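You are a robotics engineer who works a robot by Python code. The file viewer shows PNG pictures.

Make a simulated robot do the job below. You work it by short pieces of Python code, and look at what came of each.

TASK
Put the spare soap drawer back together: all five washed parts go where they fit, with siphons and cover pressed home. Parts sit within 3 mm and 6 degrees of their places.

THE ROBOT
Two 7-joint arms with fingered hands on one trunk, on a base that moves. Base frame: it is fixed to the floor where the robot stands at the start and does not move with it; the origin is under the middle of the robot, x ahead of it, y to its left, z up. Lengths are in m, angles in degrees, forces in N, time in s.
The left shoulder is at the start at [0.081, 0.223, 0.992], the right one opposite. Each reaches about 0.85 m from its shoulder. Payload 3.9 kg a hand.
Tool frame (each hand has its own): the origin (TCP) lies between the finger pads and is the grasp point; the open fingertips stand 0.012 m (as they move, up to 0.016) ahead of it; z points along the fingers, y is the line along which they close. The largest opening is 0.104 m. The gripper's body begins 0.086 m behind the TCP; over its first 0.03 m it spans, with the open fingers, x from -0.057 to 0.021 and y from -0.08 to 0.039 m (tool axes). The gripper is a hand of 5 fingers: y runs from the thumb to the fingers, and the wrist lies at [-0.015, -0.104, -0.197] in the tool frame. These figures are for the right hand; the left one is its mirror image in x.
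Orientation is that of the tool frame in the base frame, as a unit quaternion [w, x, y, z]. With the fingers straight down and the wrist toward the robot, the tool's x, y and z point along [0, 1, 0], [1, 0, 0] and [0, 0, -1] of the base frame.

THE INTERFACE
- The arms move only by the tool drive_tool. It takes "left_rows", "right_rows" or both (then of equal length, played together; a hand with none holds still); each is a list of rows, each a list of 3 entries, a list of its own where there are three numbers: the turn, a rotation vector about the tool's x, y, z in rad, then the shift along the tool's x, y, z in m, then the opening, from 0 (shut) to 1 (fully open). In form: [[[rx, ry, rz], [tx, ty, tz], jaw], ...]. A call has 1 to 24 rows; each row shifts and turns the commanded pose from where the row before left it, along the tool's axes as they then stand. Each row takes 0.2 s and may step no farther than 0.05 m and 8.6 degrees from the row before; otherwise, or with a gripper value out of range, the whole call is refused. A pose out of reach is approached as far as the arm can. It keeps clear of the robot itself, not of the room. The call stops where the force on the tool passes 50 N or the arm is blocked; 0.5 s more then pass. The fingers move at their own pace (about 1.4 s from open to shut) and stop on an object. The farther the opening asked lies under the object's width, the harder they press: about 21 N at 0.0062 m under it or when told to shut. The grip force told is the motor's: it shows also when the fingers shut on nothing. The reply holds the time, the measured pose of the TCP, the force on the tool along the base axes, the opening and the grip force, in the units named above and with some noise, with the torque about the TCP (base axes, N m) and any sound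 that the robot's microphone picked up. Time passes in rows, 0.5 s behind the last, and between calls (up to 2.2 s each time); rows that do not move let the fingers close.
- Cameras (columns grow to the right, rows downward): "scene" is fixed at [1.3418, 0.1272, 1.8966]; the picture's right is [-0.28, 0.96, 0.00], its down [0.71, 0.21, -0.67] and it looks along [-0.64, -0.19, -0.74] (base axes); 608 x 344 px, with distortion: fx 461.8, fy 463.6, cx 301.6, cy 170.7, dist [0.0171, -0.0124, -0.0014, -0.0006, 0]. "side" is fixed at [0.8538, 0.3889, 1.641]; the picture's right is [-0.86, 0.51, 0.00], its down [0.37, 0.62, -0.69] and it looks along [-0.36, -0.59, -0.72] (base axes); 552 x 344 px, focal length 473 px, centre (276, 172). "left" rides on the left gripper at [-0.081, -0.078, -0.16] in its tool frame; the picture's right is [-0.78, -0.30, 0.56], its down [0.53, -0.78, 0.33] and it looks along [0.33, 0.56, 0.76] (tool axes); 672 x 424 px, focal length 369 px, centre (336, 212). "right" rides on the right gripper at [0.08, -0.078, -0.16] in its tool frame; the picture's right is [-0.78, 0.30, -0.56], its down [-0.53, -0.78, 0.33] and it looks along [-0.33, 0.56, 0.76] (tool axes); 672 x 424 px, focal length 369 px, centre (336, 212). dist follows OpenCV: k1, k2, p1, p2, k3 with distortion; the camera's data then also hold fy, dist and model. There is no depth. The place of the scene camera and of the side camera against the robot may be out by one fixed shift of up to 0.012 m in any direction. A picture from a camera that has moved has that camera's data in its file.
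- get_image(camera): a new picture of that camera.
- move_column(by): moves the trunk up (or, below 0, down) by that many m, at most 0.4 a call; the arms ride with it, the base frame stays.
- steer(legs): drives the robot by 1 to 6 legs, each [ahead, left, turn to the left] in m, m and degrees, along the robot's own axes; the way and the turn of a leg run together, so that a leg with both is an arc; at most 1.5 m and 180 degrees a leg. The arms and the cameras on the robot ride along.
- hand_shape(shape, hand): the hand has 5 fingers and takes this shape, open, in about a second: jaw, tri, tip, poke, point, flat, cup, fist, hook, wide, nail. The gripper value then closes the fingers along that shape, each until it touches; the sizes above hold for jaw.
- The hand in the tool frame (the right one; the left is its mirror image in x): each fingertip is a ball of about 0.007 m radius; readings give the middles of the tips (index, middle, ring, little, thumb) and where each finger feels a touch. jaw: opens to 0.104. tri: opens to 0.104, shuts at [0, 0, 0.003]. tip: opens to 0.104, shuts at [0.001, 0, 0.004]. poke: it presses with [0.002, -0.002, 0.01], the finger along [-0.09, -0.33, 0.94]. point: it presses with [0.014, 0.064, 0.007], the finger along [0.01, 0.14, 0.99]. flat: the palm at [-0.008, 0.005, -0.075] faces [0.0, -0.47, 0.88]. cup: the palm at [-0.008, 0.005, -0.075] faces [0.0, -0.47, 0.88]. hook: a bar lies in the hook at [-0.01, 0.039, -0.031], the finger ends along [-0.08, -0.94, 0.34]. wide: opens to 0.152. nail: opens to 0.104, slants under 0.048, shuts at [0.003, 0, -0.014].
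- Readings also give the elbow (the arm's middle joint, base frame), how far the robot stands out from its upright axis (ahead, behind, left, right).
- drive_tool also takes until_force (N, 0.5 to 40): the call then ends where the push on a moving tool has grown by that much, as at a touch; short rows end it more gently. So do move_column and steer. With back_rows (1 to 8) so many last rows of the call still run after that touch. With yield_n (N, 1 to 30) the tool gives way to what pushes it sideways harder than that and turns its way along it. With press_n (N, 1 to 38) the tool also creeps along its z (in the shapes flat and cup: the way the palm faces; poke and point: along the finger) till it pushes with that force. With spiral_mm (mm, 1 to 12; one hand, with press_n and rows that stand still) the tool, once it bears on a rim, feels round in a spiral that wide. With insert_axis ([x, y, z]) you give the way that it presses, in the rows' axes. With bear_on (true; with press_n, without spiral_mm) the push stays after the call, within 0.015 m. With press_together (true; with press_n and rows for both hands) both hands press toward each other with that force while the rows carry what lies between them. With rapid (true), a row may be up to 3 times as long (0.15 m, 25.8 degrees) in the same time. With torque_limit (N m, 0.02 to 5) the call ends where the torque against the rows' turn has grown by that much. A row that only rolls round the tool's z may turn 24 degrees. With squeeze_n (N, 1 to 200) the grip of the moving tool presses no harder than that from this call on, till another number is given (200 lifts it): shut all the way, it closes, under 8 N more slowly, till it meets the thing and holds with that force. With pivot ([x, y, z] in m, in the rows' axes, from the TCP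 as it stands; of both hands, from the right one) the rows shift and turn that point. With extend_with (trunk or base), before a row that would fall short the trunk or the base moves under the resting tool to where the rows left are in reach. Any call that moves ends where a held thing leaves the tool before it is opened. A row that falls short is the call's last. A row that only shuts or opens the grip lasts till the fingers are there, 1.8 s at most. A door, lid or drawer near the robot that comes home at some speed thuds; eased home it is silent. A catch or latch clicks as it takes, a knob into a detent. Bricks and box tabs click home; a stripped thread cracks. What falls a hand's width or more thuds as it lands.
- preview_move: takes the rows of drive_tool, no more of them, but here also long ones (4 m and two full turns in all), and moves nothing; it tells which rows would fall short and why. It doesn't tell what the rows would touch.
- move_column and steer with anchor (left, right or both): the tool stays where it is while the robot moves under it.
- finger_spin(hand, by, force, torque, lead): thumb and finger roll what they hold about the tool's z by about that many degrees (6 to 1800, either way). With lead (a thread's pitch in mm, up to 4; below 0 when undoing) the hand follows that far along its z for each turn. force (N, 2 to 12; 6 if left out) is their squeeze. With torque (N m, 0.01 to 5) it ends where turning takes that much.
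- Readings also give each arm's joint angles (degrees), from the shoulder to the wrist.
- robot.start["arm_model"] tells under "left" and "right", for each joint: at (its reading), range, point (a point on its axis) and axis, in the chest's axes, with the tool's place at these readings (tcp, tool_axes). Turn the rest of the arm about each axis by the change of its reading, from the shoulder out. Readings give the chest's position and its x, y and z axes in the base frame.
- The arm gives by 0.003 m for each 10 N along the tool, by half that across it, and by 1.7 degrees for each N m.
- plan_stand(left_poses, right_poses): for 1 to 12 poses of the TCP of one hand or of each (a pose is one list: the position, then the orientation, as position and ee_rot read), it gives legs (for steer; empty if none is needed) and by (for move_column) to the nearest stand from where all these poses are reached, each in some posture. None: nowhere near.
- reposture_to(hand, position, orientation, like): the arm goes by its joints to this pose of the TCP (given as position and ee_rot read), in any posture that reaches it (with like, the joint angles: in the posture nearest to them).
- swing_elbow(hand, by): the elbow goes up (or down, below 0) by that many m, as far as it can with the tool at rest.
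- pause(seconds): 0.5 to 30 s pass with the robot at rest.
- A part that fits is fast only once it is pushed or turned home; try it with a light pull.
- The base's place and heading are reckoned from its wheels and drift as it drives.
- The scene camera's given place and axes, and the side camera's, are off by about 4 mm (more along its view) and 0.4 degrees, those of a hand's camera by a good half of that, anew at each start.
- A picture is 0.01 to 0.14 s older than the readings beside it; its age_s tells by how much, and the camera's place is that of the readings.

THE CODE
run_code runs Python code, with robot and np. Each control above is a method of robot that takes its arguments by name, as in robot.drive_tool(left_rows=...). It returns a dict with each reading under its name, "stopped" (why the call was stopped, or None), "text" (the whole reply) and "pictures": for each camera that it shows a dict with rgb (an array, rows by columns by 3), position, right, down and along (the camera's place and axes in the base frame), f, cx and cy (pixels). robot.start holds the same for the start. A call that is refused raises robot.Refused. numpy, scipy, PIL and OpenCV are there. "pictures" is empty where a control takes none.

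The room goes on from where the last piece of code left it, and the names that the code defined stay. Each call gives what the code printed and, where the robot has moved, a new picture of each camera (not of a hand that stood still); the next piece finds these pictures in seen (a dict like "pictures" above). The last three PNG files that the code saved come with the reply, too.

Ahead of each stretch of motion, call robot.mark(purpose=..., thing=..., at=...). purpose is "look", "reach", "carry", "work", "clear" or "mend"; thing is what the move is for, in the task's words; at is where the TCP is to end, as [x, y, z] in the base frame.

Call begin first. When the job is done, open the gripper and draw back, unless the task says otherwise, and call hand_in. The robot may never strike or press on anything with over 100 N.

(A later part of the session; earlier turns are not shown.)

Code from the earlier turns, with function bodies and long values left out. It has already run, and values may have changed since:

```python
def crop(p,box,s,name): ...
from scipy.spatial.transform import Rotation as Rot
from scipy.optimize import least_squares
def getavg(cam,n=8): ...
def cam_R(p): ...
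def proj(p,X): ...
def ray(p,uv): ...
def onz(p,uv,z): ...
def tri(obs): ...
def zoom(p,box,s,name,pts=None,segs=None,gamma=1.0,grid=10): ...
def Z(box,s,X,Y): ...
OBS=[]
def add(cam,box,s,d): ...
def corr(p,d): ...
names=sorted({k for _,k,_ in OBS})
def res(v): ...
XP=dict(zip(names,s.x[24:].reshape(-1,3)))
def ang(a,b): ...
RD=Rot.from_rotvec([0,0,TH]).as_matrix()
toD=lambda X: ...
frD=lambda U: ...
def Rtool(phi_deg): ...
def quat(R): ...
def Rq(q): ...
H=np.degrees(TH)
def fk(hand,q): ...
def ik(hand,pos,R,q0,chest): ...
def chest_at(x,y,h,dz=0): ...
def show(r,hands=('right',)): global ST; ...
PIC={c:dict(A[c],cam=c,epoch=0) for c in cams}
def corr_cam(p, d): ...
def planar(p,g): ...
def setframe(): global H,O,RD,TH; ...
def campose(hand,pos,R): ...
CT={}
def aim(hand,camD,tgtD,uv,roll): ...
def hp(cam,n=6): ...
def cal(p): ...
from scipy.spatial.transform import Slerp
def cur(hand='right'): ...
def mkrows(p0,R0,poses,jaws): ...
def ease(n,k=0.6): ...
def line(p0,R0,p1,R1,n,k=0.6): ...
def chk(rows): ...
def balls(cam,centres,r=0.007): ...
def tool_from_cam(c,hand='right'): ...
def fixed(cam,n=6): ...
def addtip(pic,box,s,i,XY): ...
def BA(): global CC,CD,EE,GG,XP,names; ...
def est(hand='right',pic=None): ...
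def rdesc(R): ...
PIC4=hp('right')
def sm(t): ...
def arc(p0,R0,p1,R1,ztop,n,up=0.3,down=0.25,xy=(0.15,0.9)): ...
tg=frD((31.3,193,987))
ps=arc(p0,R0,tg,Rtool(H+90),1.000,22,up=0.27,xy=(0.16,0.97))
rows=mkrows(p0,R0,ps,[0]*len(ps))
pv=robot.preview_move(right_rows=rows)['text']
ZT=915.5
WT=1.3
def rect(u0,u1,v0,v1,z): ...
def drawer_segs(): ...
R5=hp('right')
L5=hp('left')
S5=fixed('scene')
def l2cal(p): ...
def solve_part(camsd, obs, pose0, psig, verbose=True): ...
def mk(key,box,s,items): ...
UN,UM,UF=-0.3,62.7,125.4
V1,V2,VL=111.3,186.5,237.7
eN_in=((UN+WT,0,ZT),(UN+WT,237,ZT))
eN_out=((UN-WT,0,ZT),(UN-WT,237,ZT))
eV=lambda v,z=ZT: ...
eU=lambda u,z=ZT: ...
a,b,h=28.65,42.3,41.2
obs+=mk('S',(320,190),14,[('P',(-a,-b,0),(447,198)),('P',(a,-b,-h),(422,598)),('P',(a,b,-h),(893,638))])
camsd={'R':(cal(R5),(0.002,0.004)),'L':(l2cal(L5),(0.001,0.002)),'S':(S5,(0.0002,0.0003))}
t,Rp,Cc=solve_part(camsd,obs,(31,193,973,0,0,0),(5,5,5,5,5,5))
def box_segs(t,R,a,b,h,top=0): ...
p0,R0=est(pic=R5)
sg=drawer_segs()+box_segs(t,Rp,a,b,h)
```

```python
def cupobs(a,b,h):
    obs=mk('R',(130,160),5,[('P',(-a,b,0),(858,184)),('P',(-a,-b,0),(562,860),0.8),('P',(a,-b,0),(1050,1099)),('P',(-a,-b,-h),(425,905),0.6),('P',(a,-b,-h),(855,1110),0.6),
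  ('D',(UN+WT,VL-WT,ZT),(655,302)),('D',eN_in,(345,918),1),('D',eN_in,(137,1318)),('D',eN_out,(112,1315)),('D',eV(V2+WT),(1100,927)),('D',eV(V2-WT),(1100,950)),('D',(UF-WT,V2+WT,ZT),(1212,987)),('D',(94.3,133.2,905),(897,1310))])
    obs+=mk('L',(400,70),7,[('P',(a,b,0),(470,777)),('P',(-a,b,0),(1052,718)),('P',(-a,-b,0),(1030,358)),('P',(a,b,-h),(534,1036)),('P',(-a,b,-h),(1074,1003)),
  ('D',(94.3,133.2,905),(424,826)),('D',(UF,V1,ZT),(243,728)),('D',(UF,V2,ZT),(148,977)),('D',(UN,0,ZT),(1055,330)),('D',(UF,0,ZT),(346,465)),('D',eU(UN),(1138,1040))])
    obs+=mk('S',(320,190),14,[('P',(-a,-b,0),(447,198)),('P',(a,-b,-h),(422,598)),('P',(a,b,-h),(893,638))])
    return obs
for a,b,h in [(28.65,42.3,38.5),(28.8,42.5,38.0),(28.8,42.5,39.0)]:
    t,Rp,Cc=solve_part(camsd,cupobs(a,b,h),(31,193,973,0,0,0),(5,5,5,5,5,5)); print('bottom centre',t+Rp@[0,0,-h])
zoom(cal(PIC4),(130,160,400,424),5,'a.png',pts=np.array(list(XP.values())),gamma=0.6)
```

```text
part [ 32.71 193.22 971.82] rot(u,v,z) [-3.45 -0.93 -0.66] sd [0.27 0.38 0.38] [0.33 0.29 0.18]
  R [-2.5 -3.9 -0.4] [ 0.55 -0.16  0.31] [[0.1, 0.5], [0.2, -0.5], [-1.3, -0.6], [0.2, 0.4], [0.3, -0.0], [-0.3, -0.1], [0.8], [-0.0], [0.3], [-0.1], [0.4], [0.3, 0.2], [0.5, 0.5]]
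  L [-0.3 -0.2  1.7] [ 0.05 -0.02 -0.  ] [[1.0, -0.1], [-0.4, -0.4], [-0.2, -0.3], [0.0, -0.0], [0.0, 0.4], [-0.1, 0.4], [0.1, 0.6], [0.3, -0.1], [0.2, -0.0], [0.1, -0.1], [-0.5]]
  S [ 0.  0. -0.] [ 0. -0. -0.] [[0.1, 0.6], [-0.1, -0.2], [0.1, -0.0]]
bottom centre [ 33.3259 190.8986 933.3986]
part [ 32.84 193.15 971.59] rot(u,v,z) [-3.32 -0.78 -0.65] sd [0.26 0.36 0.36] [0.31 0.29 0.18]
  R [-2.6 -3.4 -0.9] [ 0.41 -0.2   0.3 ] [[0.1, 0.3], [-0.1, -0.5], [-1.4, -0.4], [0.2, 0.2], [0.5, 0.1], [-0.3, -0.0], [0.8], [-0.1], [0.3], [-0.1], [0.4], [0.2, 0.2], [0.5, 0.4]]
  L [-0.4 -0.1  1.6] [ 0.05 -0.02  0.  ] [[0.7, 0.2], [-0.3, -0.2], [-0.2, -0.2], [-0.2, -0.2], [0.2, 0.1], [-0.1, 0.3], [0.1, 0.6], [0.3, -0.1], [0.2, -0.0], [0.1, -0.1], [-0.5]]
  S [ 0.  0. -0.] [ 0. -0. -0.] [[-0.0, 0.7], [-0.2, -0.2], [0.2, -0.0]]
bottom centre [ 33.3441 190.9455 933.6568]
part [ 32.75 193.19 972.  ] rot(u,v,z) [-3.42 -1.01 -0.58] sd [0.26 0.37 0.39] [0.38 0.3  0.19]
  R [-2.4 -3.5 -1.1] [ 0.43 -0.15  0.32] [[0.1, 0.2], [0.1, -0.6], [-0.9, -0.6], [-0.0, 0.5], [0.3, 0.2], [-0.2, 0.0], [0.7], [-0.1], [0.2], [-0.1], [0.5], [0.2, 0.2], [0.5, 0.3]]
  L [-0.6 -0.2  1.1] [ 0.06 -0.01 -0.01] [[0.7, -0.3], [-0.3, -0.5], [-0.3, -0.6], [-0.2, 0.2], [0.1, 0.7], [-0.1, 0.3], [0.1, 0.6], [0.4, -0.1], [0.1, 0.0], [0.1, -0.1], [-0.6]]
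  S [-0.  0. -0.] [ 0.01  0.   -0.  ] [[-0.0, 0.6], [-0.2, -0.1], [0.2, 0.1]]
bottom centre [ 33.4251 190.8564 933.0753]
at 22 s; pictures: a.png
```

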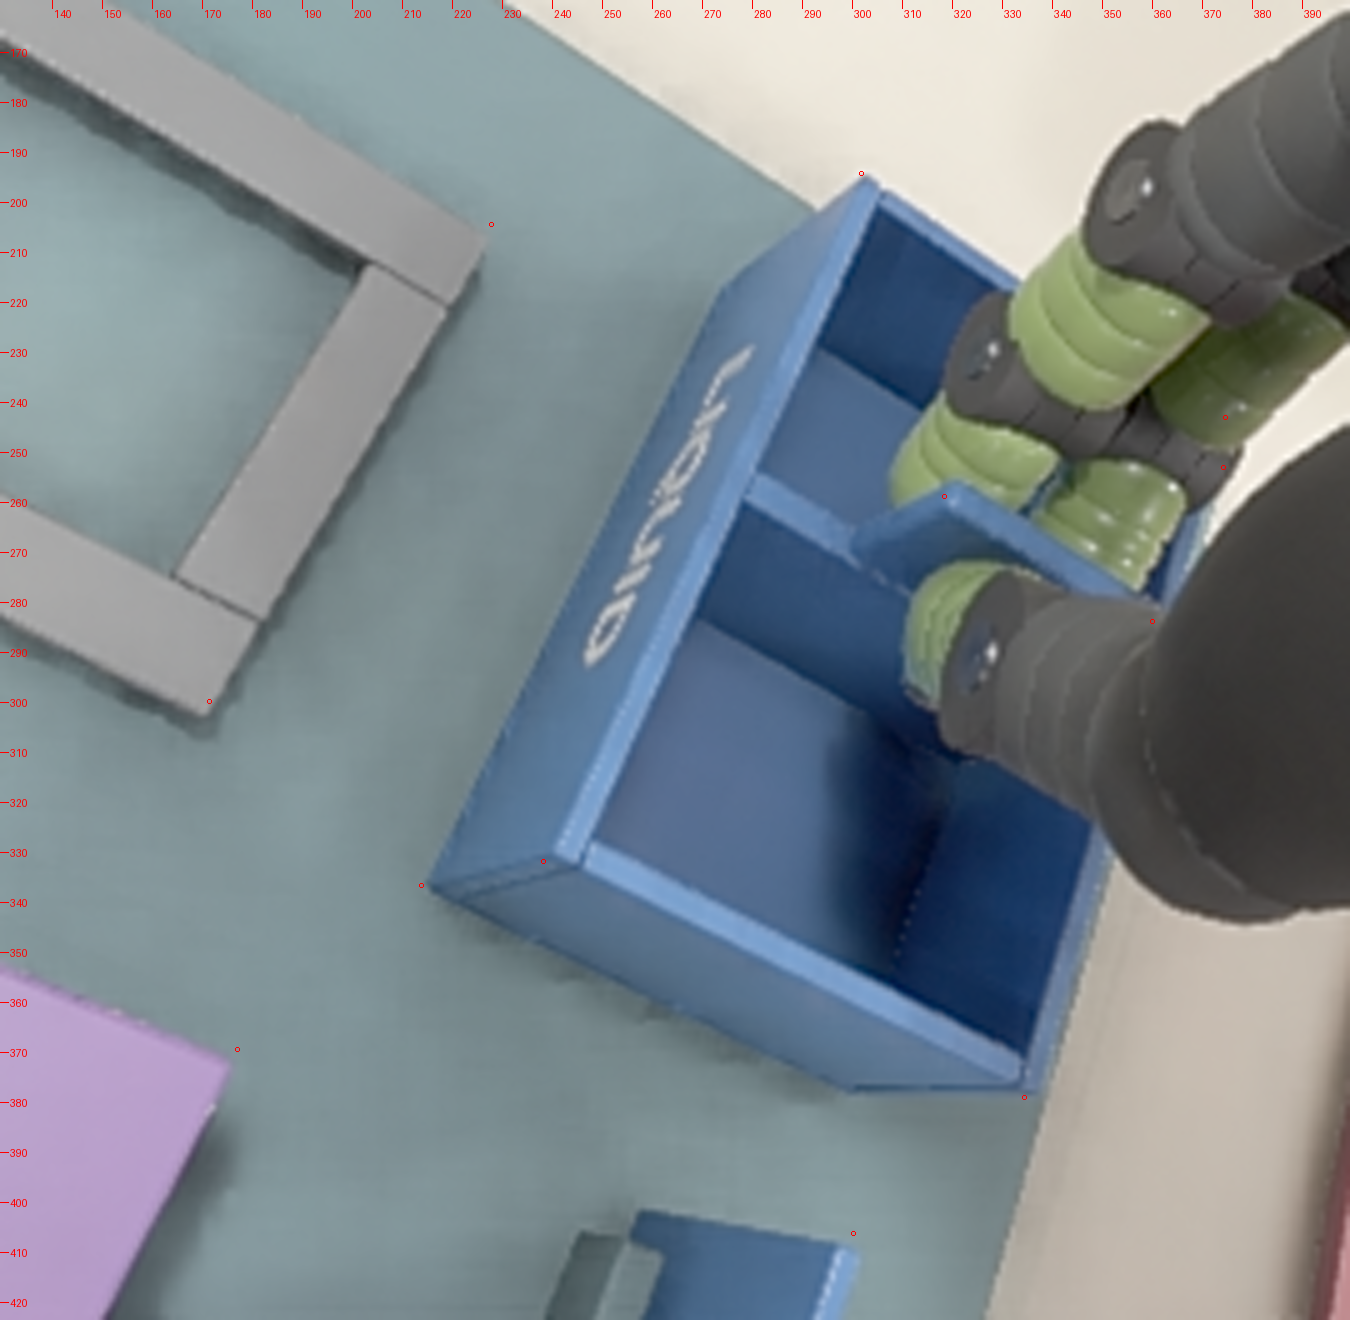

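```python
def retarget(p0,R0,t,Rp,tt,Rt=np.eye(3)):
    Q=RD@Rt@Rp.T@RD.T
    return frD(tt)+Q@(p0-frD(t)),Q@R0
def down(p,R,dz,step):
    n=max(1,int(np.ceil(abs(dz)/step))); return [(p+np.array([0,0,-dz*(i+1)/n]),R) for i in range(n)]
a,b,h=28.8,42.5,38.0
t,Rp,Cc=solve_part(camsd,cupobs(a,b,h),(31,193,973,0,0,0),(5,5,5,5,5,5),verbose=False)
p0,R0=est(pic=R5)
p1,R1=retarget(p0,R0,t,Rp,(31.2,192.7,961.0))
ps=line(p0,R0,p1,R1,3,0.3)+down(p1,R1,0.058,0.005)
rows=mkrows(p0,R0,ps,[0]*len(ps)); print(len(rows),toD(p1),rdesc(R1),toD(ps[-1][0]))
robot.mark(purpose='carry',thing='liquid cup',at=[float(x) for x in p1-[0,0,0.053]])
r=robot.drive_tool(right_rows=rows,until_force=4); show(r); print(r['text'][:300])
```

```text
15 [ 31.7468 190.7401 974.7495] heading-H 90.31 tilt_u 3.20 tilt_v 0.55 [ 31.7468 190.7401 916.7495]
t 25.4 stopped stopped in row 15 (right hand): the force on the tool changed by as much as was asked; the commanded pose now lies on the row's line, as far along as the tool got
right pos [ 30.  192.4 923.6] F [0.5, 0.2, 1.4] M [0.02, -0.01, 0.02] w 0.0014 grip 21.5 q [104.7, 29.2, -66.6, 106.6, 104.8, -73.0, -10.4]
time_s: 25.4
left_position: [0.6637, 0.3146, 1.0033]
left_ee_rot: [0.301, 0.894, 0.325, -0.068]
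left_ft_force: [0.2, 0.2, 0.2]
left_ft_torque: [0.03, 0.01, -0.01]
left_width: 0.1035
left_finger_force: 0.0
left_shape: jaw
left_fingertips: [[-0.006, 0.0585, 0.003], [0.0117, 0.0591, 0.0038], [0.0278, 0
at 25 s; pictures: scene, right, side
```

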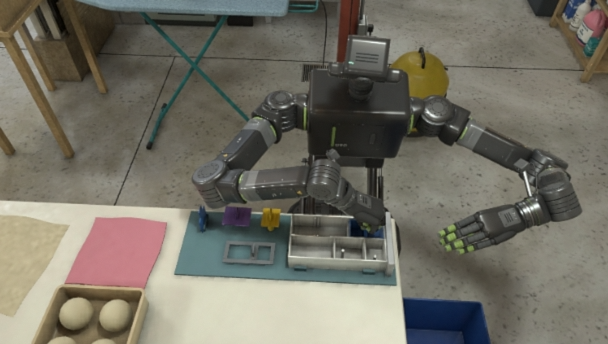

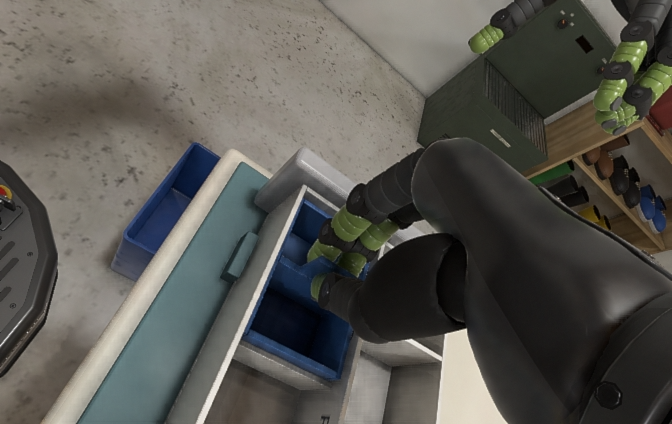

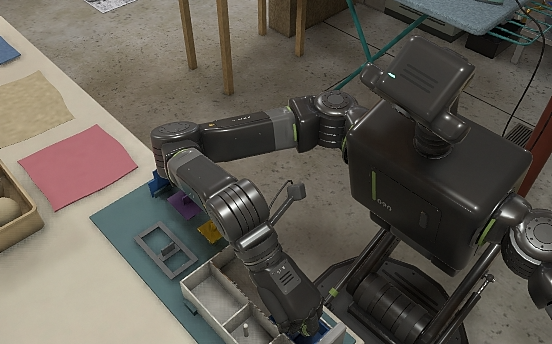

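```python
R6=hp('right')
def Rg(tu=3.2,tv=0,yaw=0): return Rot.from_rotvec(RD@np.radians([tu,tv,0])).as_matrix()@Rtool(H+90+yaw)
p0,R0=est(pic=R6); print(toD(p0),rdesc(R0))
robot.mark(purpose='clear',thing='liquid cup',at=[float(x) for x in p0+[0,0,0.04]])
up=line(p0,R0,p0+np.array([0,0,0.022]),R0,2,0.0)
r=robot.drive_tool(right_rows=[[[0,0,0],[0,0,0],0.25]]+mkrows(p0,R0,up,[0.25]*2)); show(r)
p0,R0=up[-1]
tg=frD((7.3,-240.5,950))
ps=arc(p0,R0,tg,Rg(),0.972,16,up=0.25,down=0.3,xy=(0.05,0.92))
rows=mkrows(p0,R0,ps,[0.25]*len(ps)); print(chk(rows))
pv=robot.preview_move(right_rows=rows)['text']; print(pv)
if pv.startswith('every row'):
    robot.mark(purpose='reach',thing='divider',at=[float(x) for x in frD((7.3,-240.5,924))])
    r=robot.drive_tool(right_rows=rows); show(r)
    R7=hp('right'); L7=hp('left')
    zoom(cal(R7),(150,170,400,424),5,'a.png',pts=np.array(list(XP.values())),gamma=0.7)
    zoom(l2cal(L7),(400,20,610,250),5,'b.png',segs=drawer_segs(),gamma=1.0)
    zoom(cal(R6),(170,130,460,424),5,'c.png',segs=drawer_segs(),gamma=0.7)
```

```text
[ 31.4443 191.3979 923.1454] heading-H 90.27 tilt_u 3.06 tilt_v 0.46
t 27.4 stopped None
right pos [ 31.9 191.5 945.8] F [1.0, 0.0, 0.3] M [0.02, -0.03, -0.02] w 0.0274 grip 0.1 q [106.7, 28.2, -65.0, 104.6, 106.7, -75.0, -10.2]
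(np.float64(0.0426), np.float64(0.1))
every row is in reach
right fingertips at the last pose, as now bent (base frame): [[0.699, -0.299, 0.946], [0.717, -0.295, 0.946], [0.739, -0.321, 1.005], [0.751, -0.319, 1.011], [0.717, -0.337, 0.945]]
t 31.5 stopped None
right pos [   9.1 -240.1  948.1] F [-0.7, 0.3, 0.0] M [-0.02, -0.03, -0.02] w 0.0274 grip 0.0 q [92.6, 78.4, -47.4, 87.8, 128.4, -108.3, -63.9]
at 32 s; pictures: scene, right, side, a.png, b.png, c.png
```

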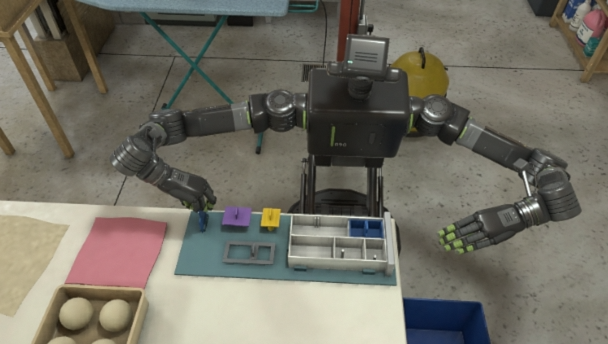

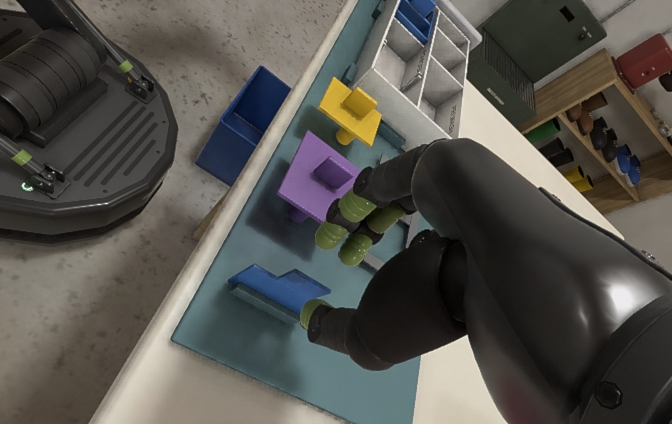

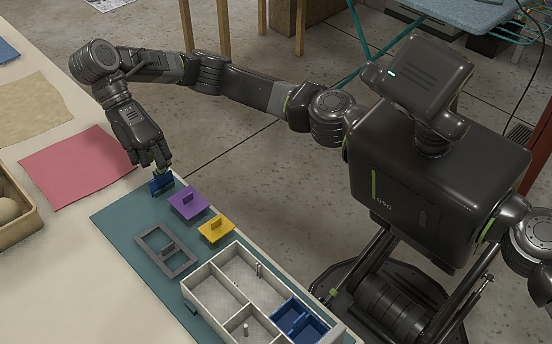

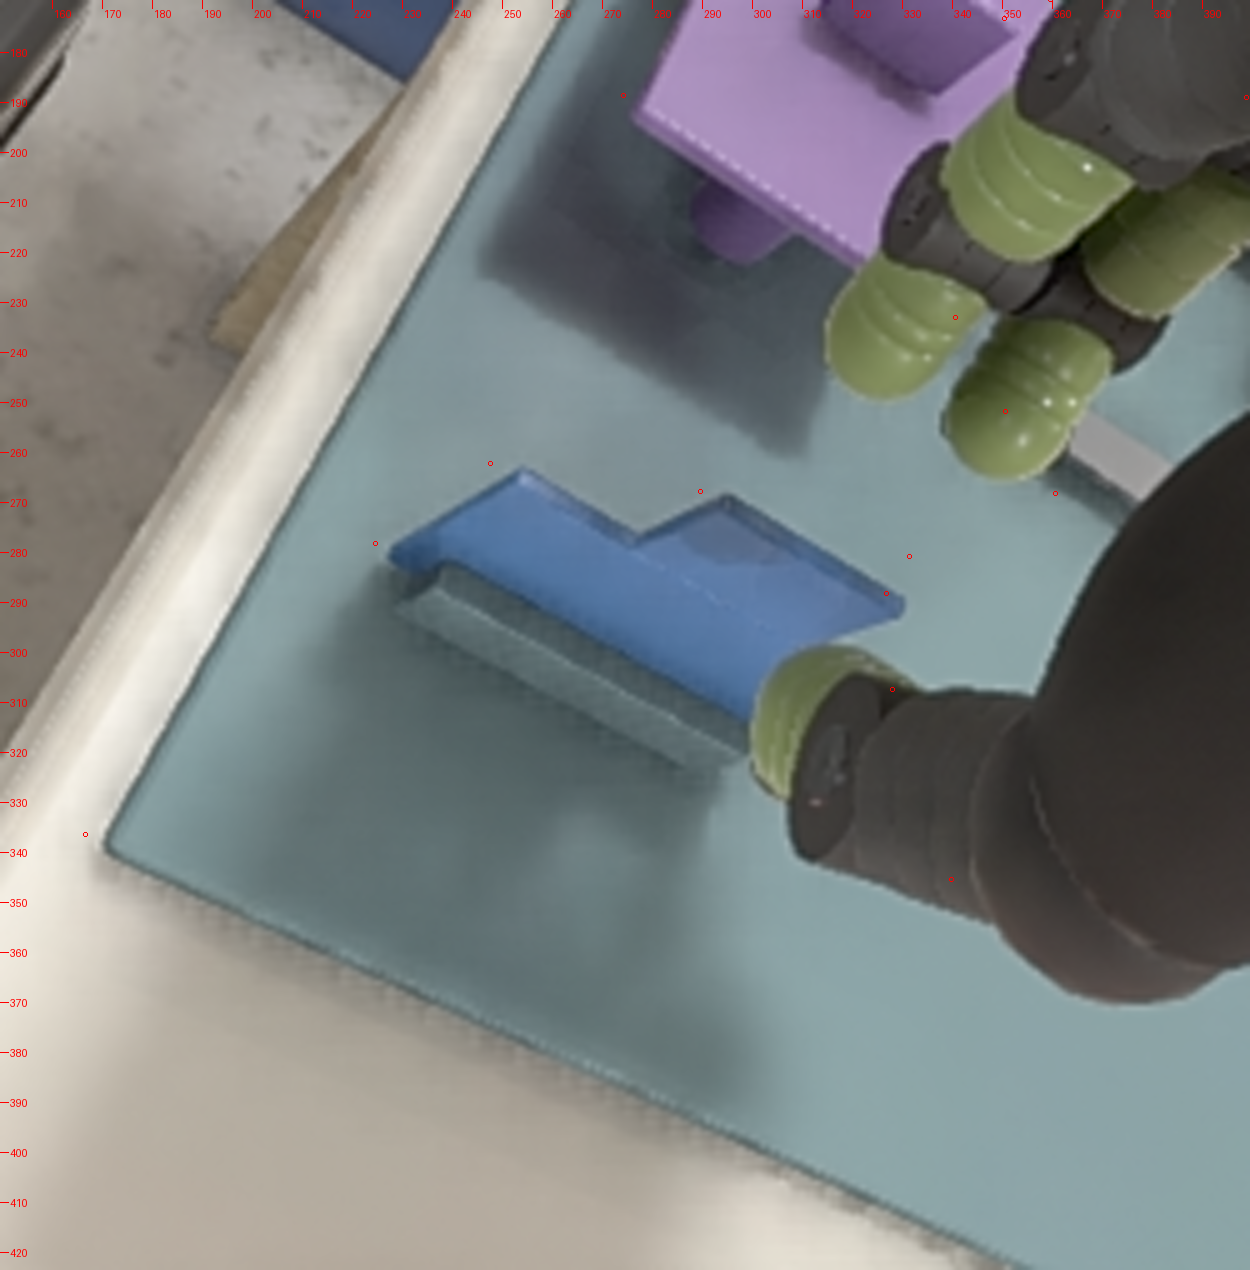

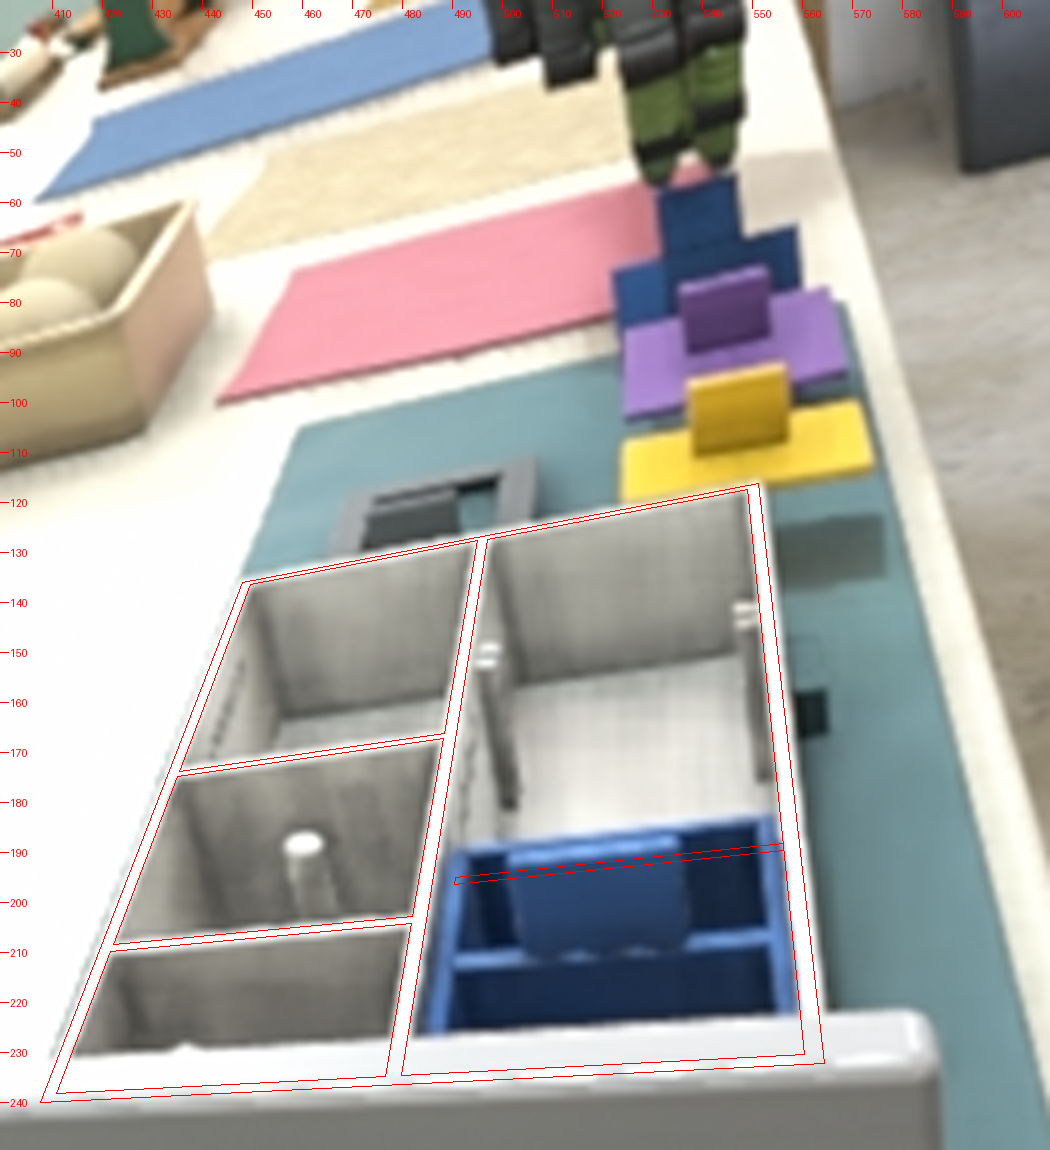

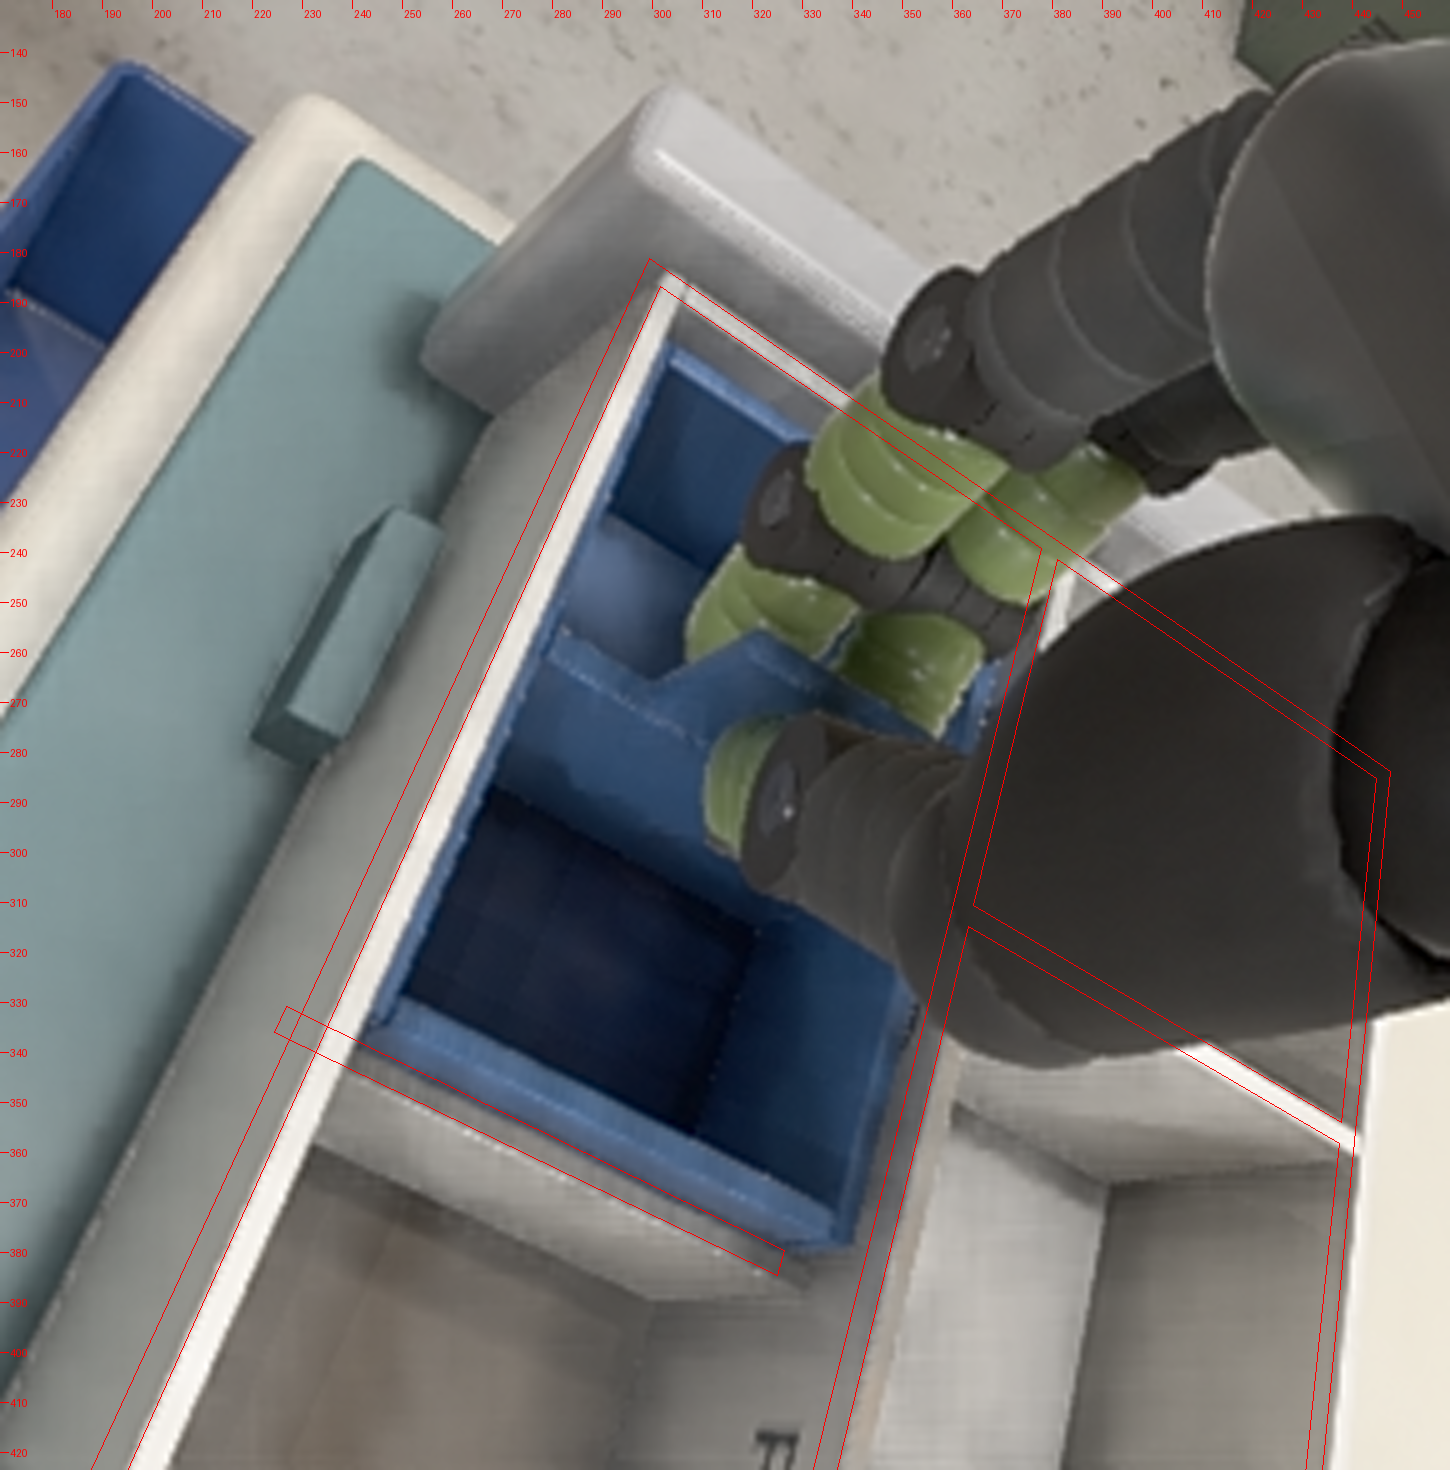

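```python
zoom(cal(R7),(260,60,420,235),8,'a.png',pts=np.array(list(XP.values())),gamma=0.8)
zoom(cal(R7),(345,0,495,145),9,'b.png',pts=np.array(list(XP.values())),gamma=1.0)
```

```text
at 32 s; pictures: a.png, b.png
```

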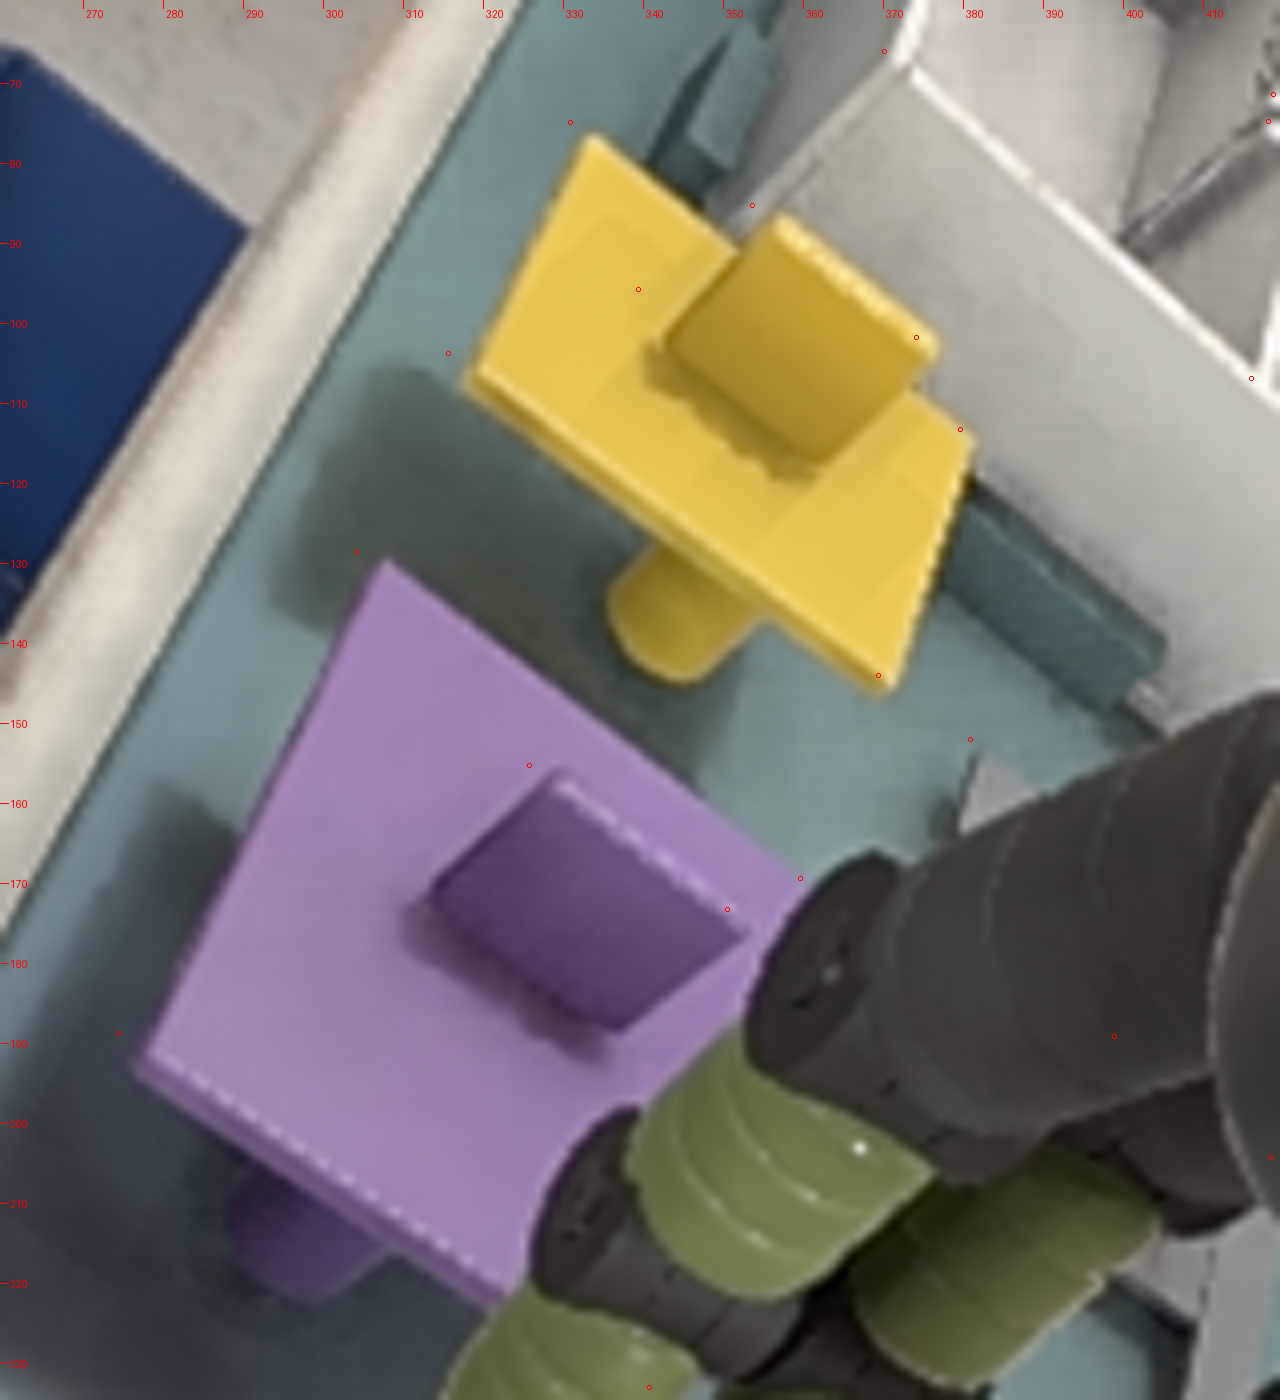

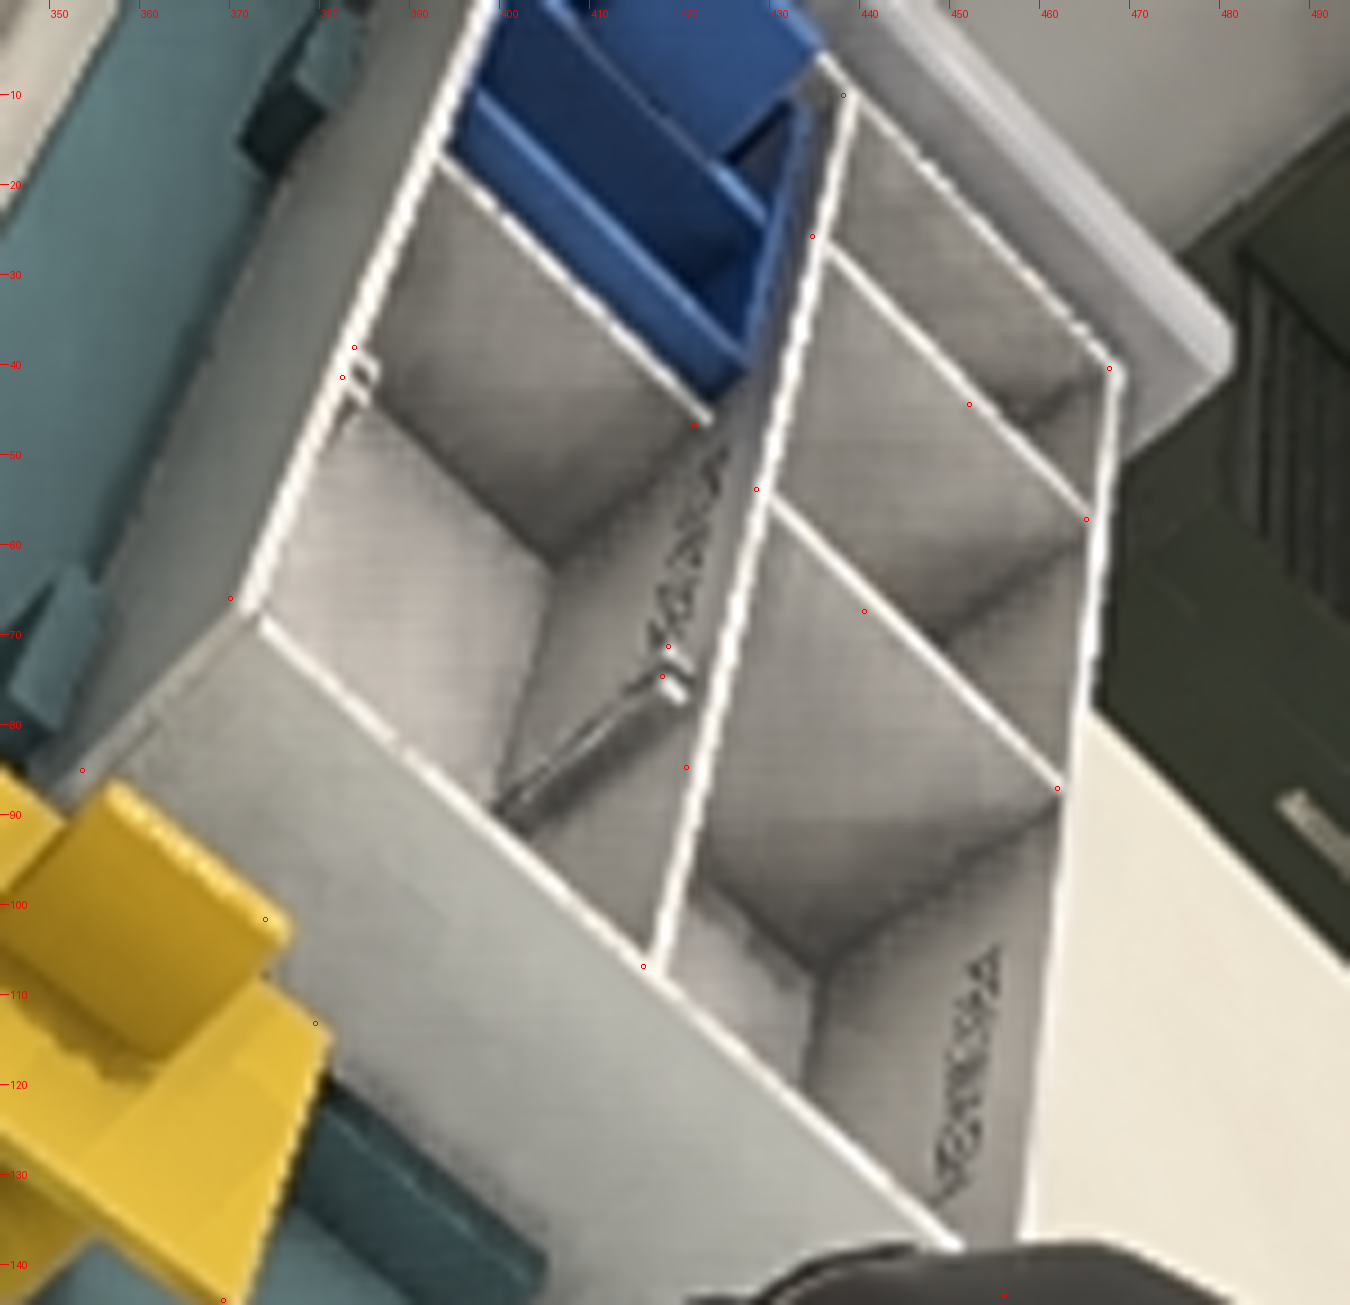

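```python
PIC['r4']=PIC4; PIC['r5']=R5; PIC['r6']=R6; PIC['r7']=R7
add('r7',(260,60),8,dict(yNL=(591,132),yNR=(468,372),yFR=(895,678),yFL=(978,438),ytN=(781,222),ytF=(935,345),pNL=(387,556),pNR=(143,1047),ptN=(560,778),ptF=(745,925),cNL=(983,753)))
add('r7',(345,0),9,dict(dNR=(250,612),dMR=(657,977),dM1=(767,493),dF1=(1070,797),dM2=(822,243),dF2=(1098,527),dML=(850,92),dFL=(1118,372),lwM=(712,420),rM1=(673,688),rM2=(679,662),rN1=(358,393),rN2=(368,365)))
add('r7',(150,170),5,dict(vpN=(524,473),vtN=(727,499),vtF=(902,603),mNR=(105,845)))
add('r5',(130,160),5,dict(dNL=(648,291),dF2=(1222,1002),post1=(897,1310)))
add('r6',(170,130),5,dict(dNL=(672,282),dML=(1070,560),dF2=(1362,1145)))
add('r4',(130,160),5,dict(cFR=(486,242),cNR=(204,716),pFR=(233,1066),vpF=(850,1250)))
OBS[:]=[o for o in OBS if not (o[0]=='l1' and o[1]=='dML')]
BA(); setframe()
for k in names: print(k,np.round(toD(XP[k]),1),[(c,(proj(CC[c],XP[k])[0]-uv).round(1).tolist()) for c,kk,uv in OBS if kk==k and np.abs(proj(CC[c],XP[k])[0]-uv).max()>0.6])
```

```text
scene [ 0.0036  0.0002  0.0032  0.0066 -0.0076 -0.0033]
side [-0.0058  0.0017 -0.002   0.0065 -0.0106  0.002 ]
left [-0.0021  0.0002 -0.0005 -0.0016 -0.0005 -0.0025]
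right [-0.001   0.0017 -0.0023  0.0033 -0.0035 -0.0011]
[-0.0003  0.0009  0.0002]
  left [-0.0002 -0.0001 -0.0004  0.0003  0.0003  0.0012]
  right [ 0.0007 -0.0004 -0.0013 -0.0006 -0.0003 -0.0009]
  r1 [ 0.0001  0.0004  0.      0.0026 -0.0001  0.0012]
  l1 [-0.0001  0.0004 -0.0004  0.0002 -0.0002 -0.0016]
  r2 [ 0.0002  0.0005  0.0006  0.0004 -0.0009  0.0005]
  r3 [-0.0004  0.0012  0.0015  0.0004  0.0004  0.0001]
  l2 [ 0.0001 -0.0003  0.0012 -0.0009 -0.0003 -0.0003]
  r4 [ 0.0007 -0.0004 -0.0001 -0.0013 -0.0012 -0.0004]
  r5 [ 0.0001 -0.0002 -0.0004 -0.0003  0.0006  0.0006]
  r6 [-0.0005  0.      0.0002 -0.      0.0007 -0.0003]
  r7 [-0.001  -0.0006 -0.0005  0.0002 -0.0001 -0.001 ]
r3 [2.2 0.2]
r3 [-0.3  0.9]
l2 [ 0.7 -0.4]
l2 [0.5 0.1]
side [0.4 0.1]
side [-0.6 -0.8]
scene [-0.6  0.3]
O [ 0.6517 -0.084   0.    ] H 12.648331200841541
cFL [124.8 -40.7 874.4] []
cFR [ 124.4 -167.7  874.4] []
cNL [ 62.  -40.3 874.2] []
cNR [  61.2 -167.9  874.2] [('side', [0.6, -0.2])]
ctF [106.2 -91.9 894.9] [('side', [0.8, 0.5]), ('right', [1.2, -0.3])]
ctN [ 79.7 -92.5 895.3] []
dF1 [125.2 111.2 915.7] []
dF2 [125.1 186.3 915.9] [('r5', [-0.6, -0.2])]
dFL [125.9 237.3 915.9] []
dFR [125.3   0.1 916. ] []
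dM1 [ 63.3 111.1 916. ] []
dM2 [ 63.  186.3 915.7] []
dML [ 62.9 237.1 915.9] [('r7', [0.7, 0.5])]
dMR [ 63.    0.5 916. ] []
dNL [ -0.6 237.5 915.9] []
dNR [ -0.2   0.  915.9] []
dbNR [ -2.   -1.2 867.4] []
fNL [-14.8 253.5 925.9] []
fNR [-14.2 240.5 926.6] []
lwM [ 60.6 148.2 902.2] []
mFR [ 160.4 -283.6  864.8] []
mNR [ -35.1 -283.8  864.8] []
pFL [  31.2 -111.   902.1] [('r2', [0.3, -1.1])]
pFR [  31.  -181.   905.8] []
pNL [ -26.6 -111.1  901.8] [('scene', [0.2, 0.6]), ('l2', [-0.1, -0.6])]
pNR [ -26.9 -181.1  905.2] []
post1 [ 94.  133.1 904.9] []
post1b [ 94.7 132.6 870. ] []
post2 [106.7 211.9 905.6] []
ptF [  13.7 -145.2  924.4] [('side', [0.2, 0.7])]
ptN [  -9.1 -145.6  925.3] []
rM1 [ 58.3  61.2 912.3] []
rM2 [ 58.2  68.2 912.2] []
rN1 [  3.7  60.6 912.1] []
rN2 [  3.7  67.9 912.1] []
uFL [ 139.  -197.7  906.7] [('scene', [-0.7, 0.3]), ('r1', [0.8, -0.1])]
uFR [ 139.4 -255.3  906.5] []
uNL [  54.6 -197.9  906.5] [('l2', [-1.4, -0.4])]
uNR [  54.6 -255.   906.4] []
ubNL [  55.  -197.7  868.7] []
utL [  97.  -212.9  928.5] []
utR [  97.2 -239.7  928.9] [('r2', [0.0, -0.7]), ('r3', [0.0, 0.7])]
vbN [ -21.1 -236.9  867.3] []
vpF [  36.3 -238.7  910.7] []
vpN [ -21.5 -238.9  910.2] [('r1', [0.6, -0.9]), ('r7', [-1.0, -0.1])]
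vtF [  20.  -239.5  932. ] [('side', [0.2, 0.9])]
vtN [  -5.3 -240.1  932.7] []
yFL [ 31.1 -33.5 905. ] []
yFR [ 30.8 -79.8 905.1] [('r7', [0.2, 0.7])]
yNL [-27.5 -33.4 902.3] []
yNR [-27.7 -80.1 902.1] []
ytF [ 12.  -56.5 925.8] [('side', [1.1, -0.1])]
ytN [-10.6 -57.2 925.1] [('r7', [-0.8, -0.3])]
at 32 s; pictures: none, as the robot has not moved
```

```python
def true_tool(Ccal):
    tc=corr_cam(dict(position=CT['right'][0],right=CT['right'][1][0],down=CT['right'][1][1],along=CT['right'][1][2]),CD['right'])
    R=cam_R(Ccal).T@cam_R(tc); return np.array(Ccal['position'])-R@tc['position'],R
ZT=915.9
for k in ['r3','r4','r5','r6','r7']:
    p,R=true_tool(CC[k]); p2,R2=tool_from_cam(PIC[k]); print(k,toD(p).round(1),rdesc(R),'| reported',toD(p2).round(1),rdesc(R2))
# cup's tab in the tool frame
eN_in=eU(UN+WT,ZT); eN_out=eU(UN-WT,ZT)
eV=lambda v,z=ZT:((0,v,z),(125,v,z))
eU=lambda u,z=ZT:((u,0,z),(u,237,z))
UN,UM,UF=-0.3,63.0,125.3; V1,V2,VL=111.15,186.3,237.4
camsd={'R':(cal(R5),(0.001,0.002)),'L':(l2cal(L5),(0.001,0.002)),'S':(dict(CC['scene']),(0.0002,0.0003))}
t,Rp,Cc=solve_part(camsd,cupobs(28.8,42.5,38),(31,193,973,0,0,0),(5,5,5,5,5,5))
p,R=true_tool(Cc['R']); print('cup tab (10 mm over rim) in tool',R.T@(frD(t+Rp@[0,0,10])-p)*1000, 'rel rot',np.degrees(Rot.from_matrix(R.T@RD@Rp@(RD.T@Rtool(H+90))).as_rotvec()))
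c7=CC['r7']
for nm,XY in [('y',(678,612)),('p',(302,1225))]:
    print(nm,[toD(onz(c7,Z((260,60),8,*XY),z)).round(1) for z in (0.867,0.869)])
def circ(c,r,R=np.eye(3),n=24):
    P=[frD(np.array(c)+R@[r*np.cos(w),r*np.sin(w),0]) for w in np.linspace(0,2*np.pi,n+1)]; return list(zip(P[:-1],P[1:]))
zoom(c7,(270,110,380,235),10,'a.png',segs=circ((16,-56.7,868),7.5)+circ((2,-164,868),8.5),gamma=0.7)
```

```text
r3 [  99.3 -225.5  953.7] heading-H 0.09 tilt_u -0.09 tilt_v 0.21 | reported [  99.6 -224.7  955.6] heading-H 0.09 tilt_u -0.10 tilt_v 0.18
r4 [  97.4 -227.4  919.3] heading-H 0.10 tilt_u 0.29 tilt_v 0.26 | reported [  96.7 -227.1  918.6] heading-H 0.10 tilt_u 0.31 tilt_v 0.36
r5 [ 32.9 191.2 985.3] heading-H 89.69 tilt_u -0.11 tilt_v -0.28 | reported [ 33.2 191.2 985. ] heading-H 89.65 tilt_u -0.09 tilt_v -0.29
r6 [ 31.4 190.1 922.3] heading-H 90.25 tilt_u 3.06 tilt_v 0.49 | reported [ 31.8 190.2 922.8] heading-H 90.24 tilt_u 3.08 tilt_v 0.44
r7 [   9.6 -242.1  947.8] heading-H 90.31 tilt_u 3.25 tilt_v -0.07 | reported [  10.8 -241.9  947.9] heading-H 90.37 tilt_u 3.24 tilt_v -0.10
part [ 32.99 192.84 971.87] rot(u,v,z) [-3.24 -0.67 -0.66] sd [0.23 0.25 0.34] [0.3  0.29 0.18]
  R [-0.4 -0.5 -0.3] [ 0.07 -0.07  0.12] [[0.0, 0.3], [-0.1, -0.7], [-1.4, -0.5], [0.1, 0.2], [0.6, 0.2], [-0.4, 0.1], [0.8], [-0.0], [0.3], [0.0], [0.5], [0.5, 0.2], [0.6, 0.3]]
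  L [-0.6 -0.2  1.4] [ 0.06 -0.03  0.01] [[0.5, 0.2], [-0.4, -0.4], [-0.2, -0.3], [-0.3, -0.1], [0.2, 0.1], [-0.1, 0.7], [0.1, 0.6], [0.3, -0.1], [0.3, 0.0], [0.1, -0.1], [-0.4]]
  S [-0.  0. -0.] [ 0.  0. -0.] [[-0.1, 0.7], [-0.2, -0.1], [0.2, 0.0]]
cup tab (10 mm over rim) in tool [0.0618 2.2168 3.3924] rel rot [ 3.0864 -0.2481  0.3222]
y [array([ 17.8, -48. , 867. ]), array([ 17.1, -50.4, 869. ])]
p [array([   4.5, -159.8,  867. ]), array([   3.8, -161.3,  869. ])]
at 32 s; pictures: a.png
```

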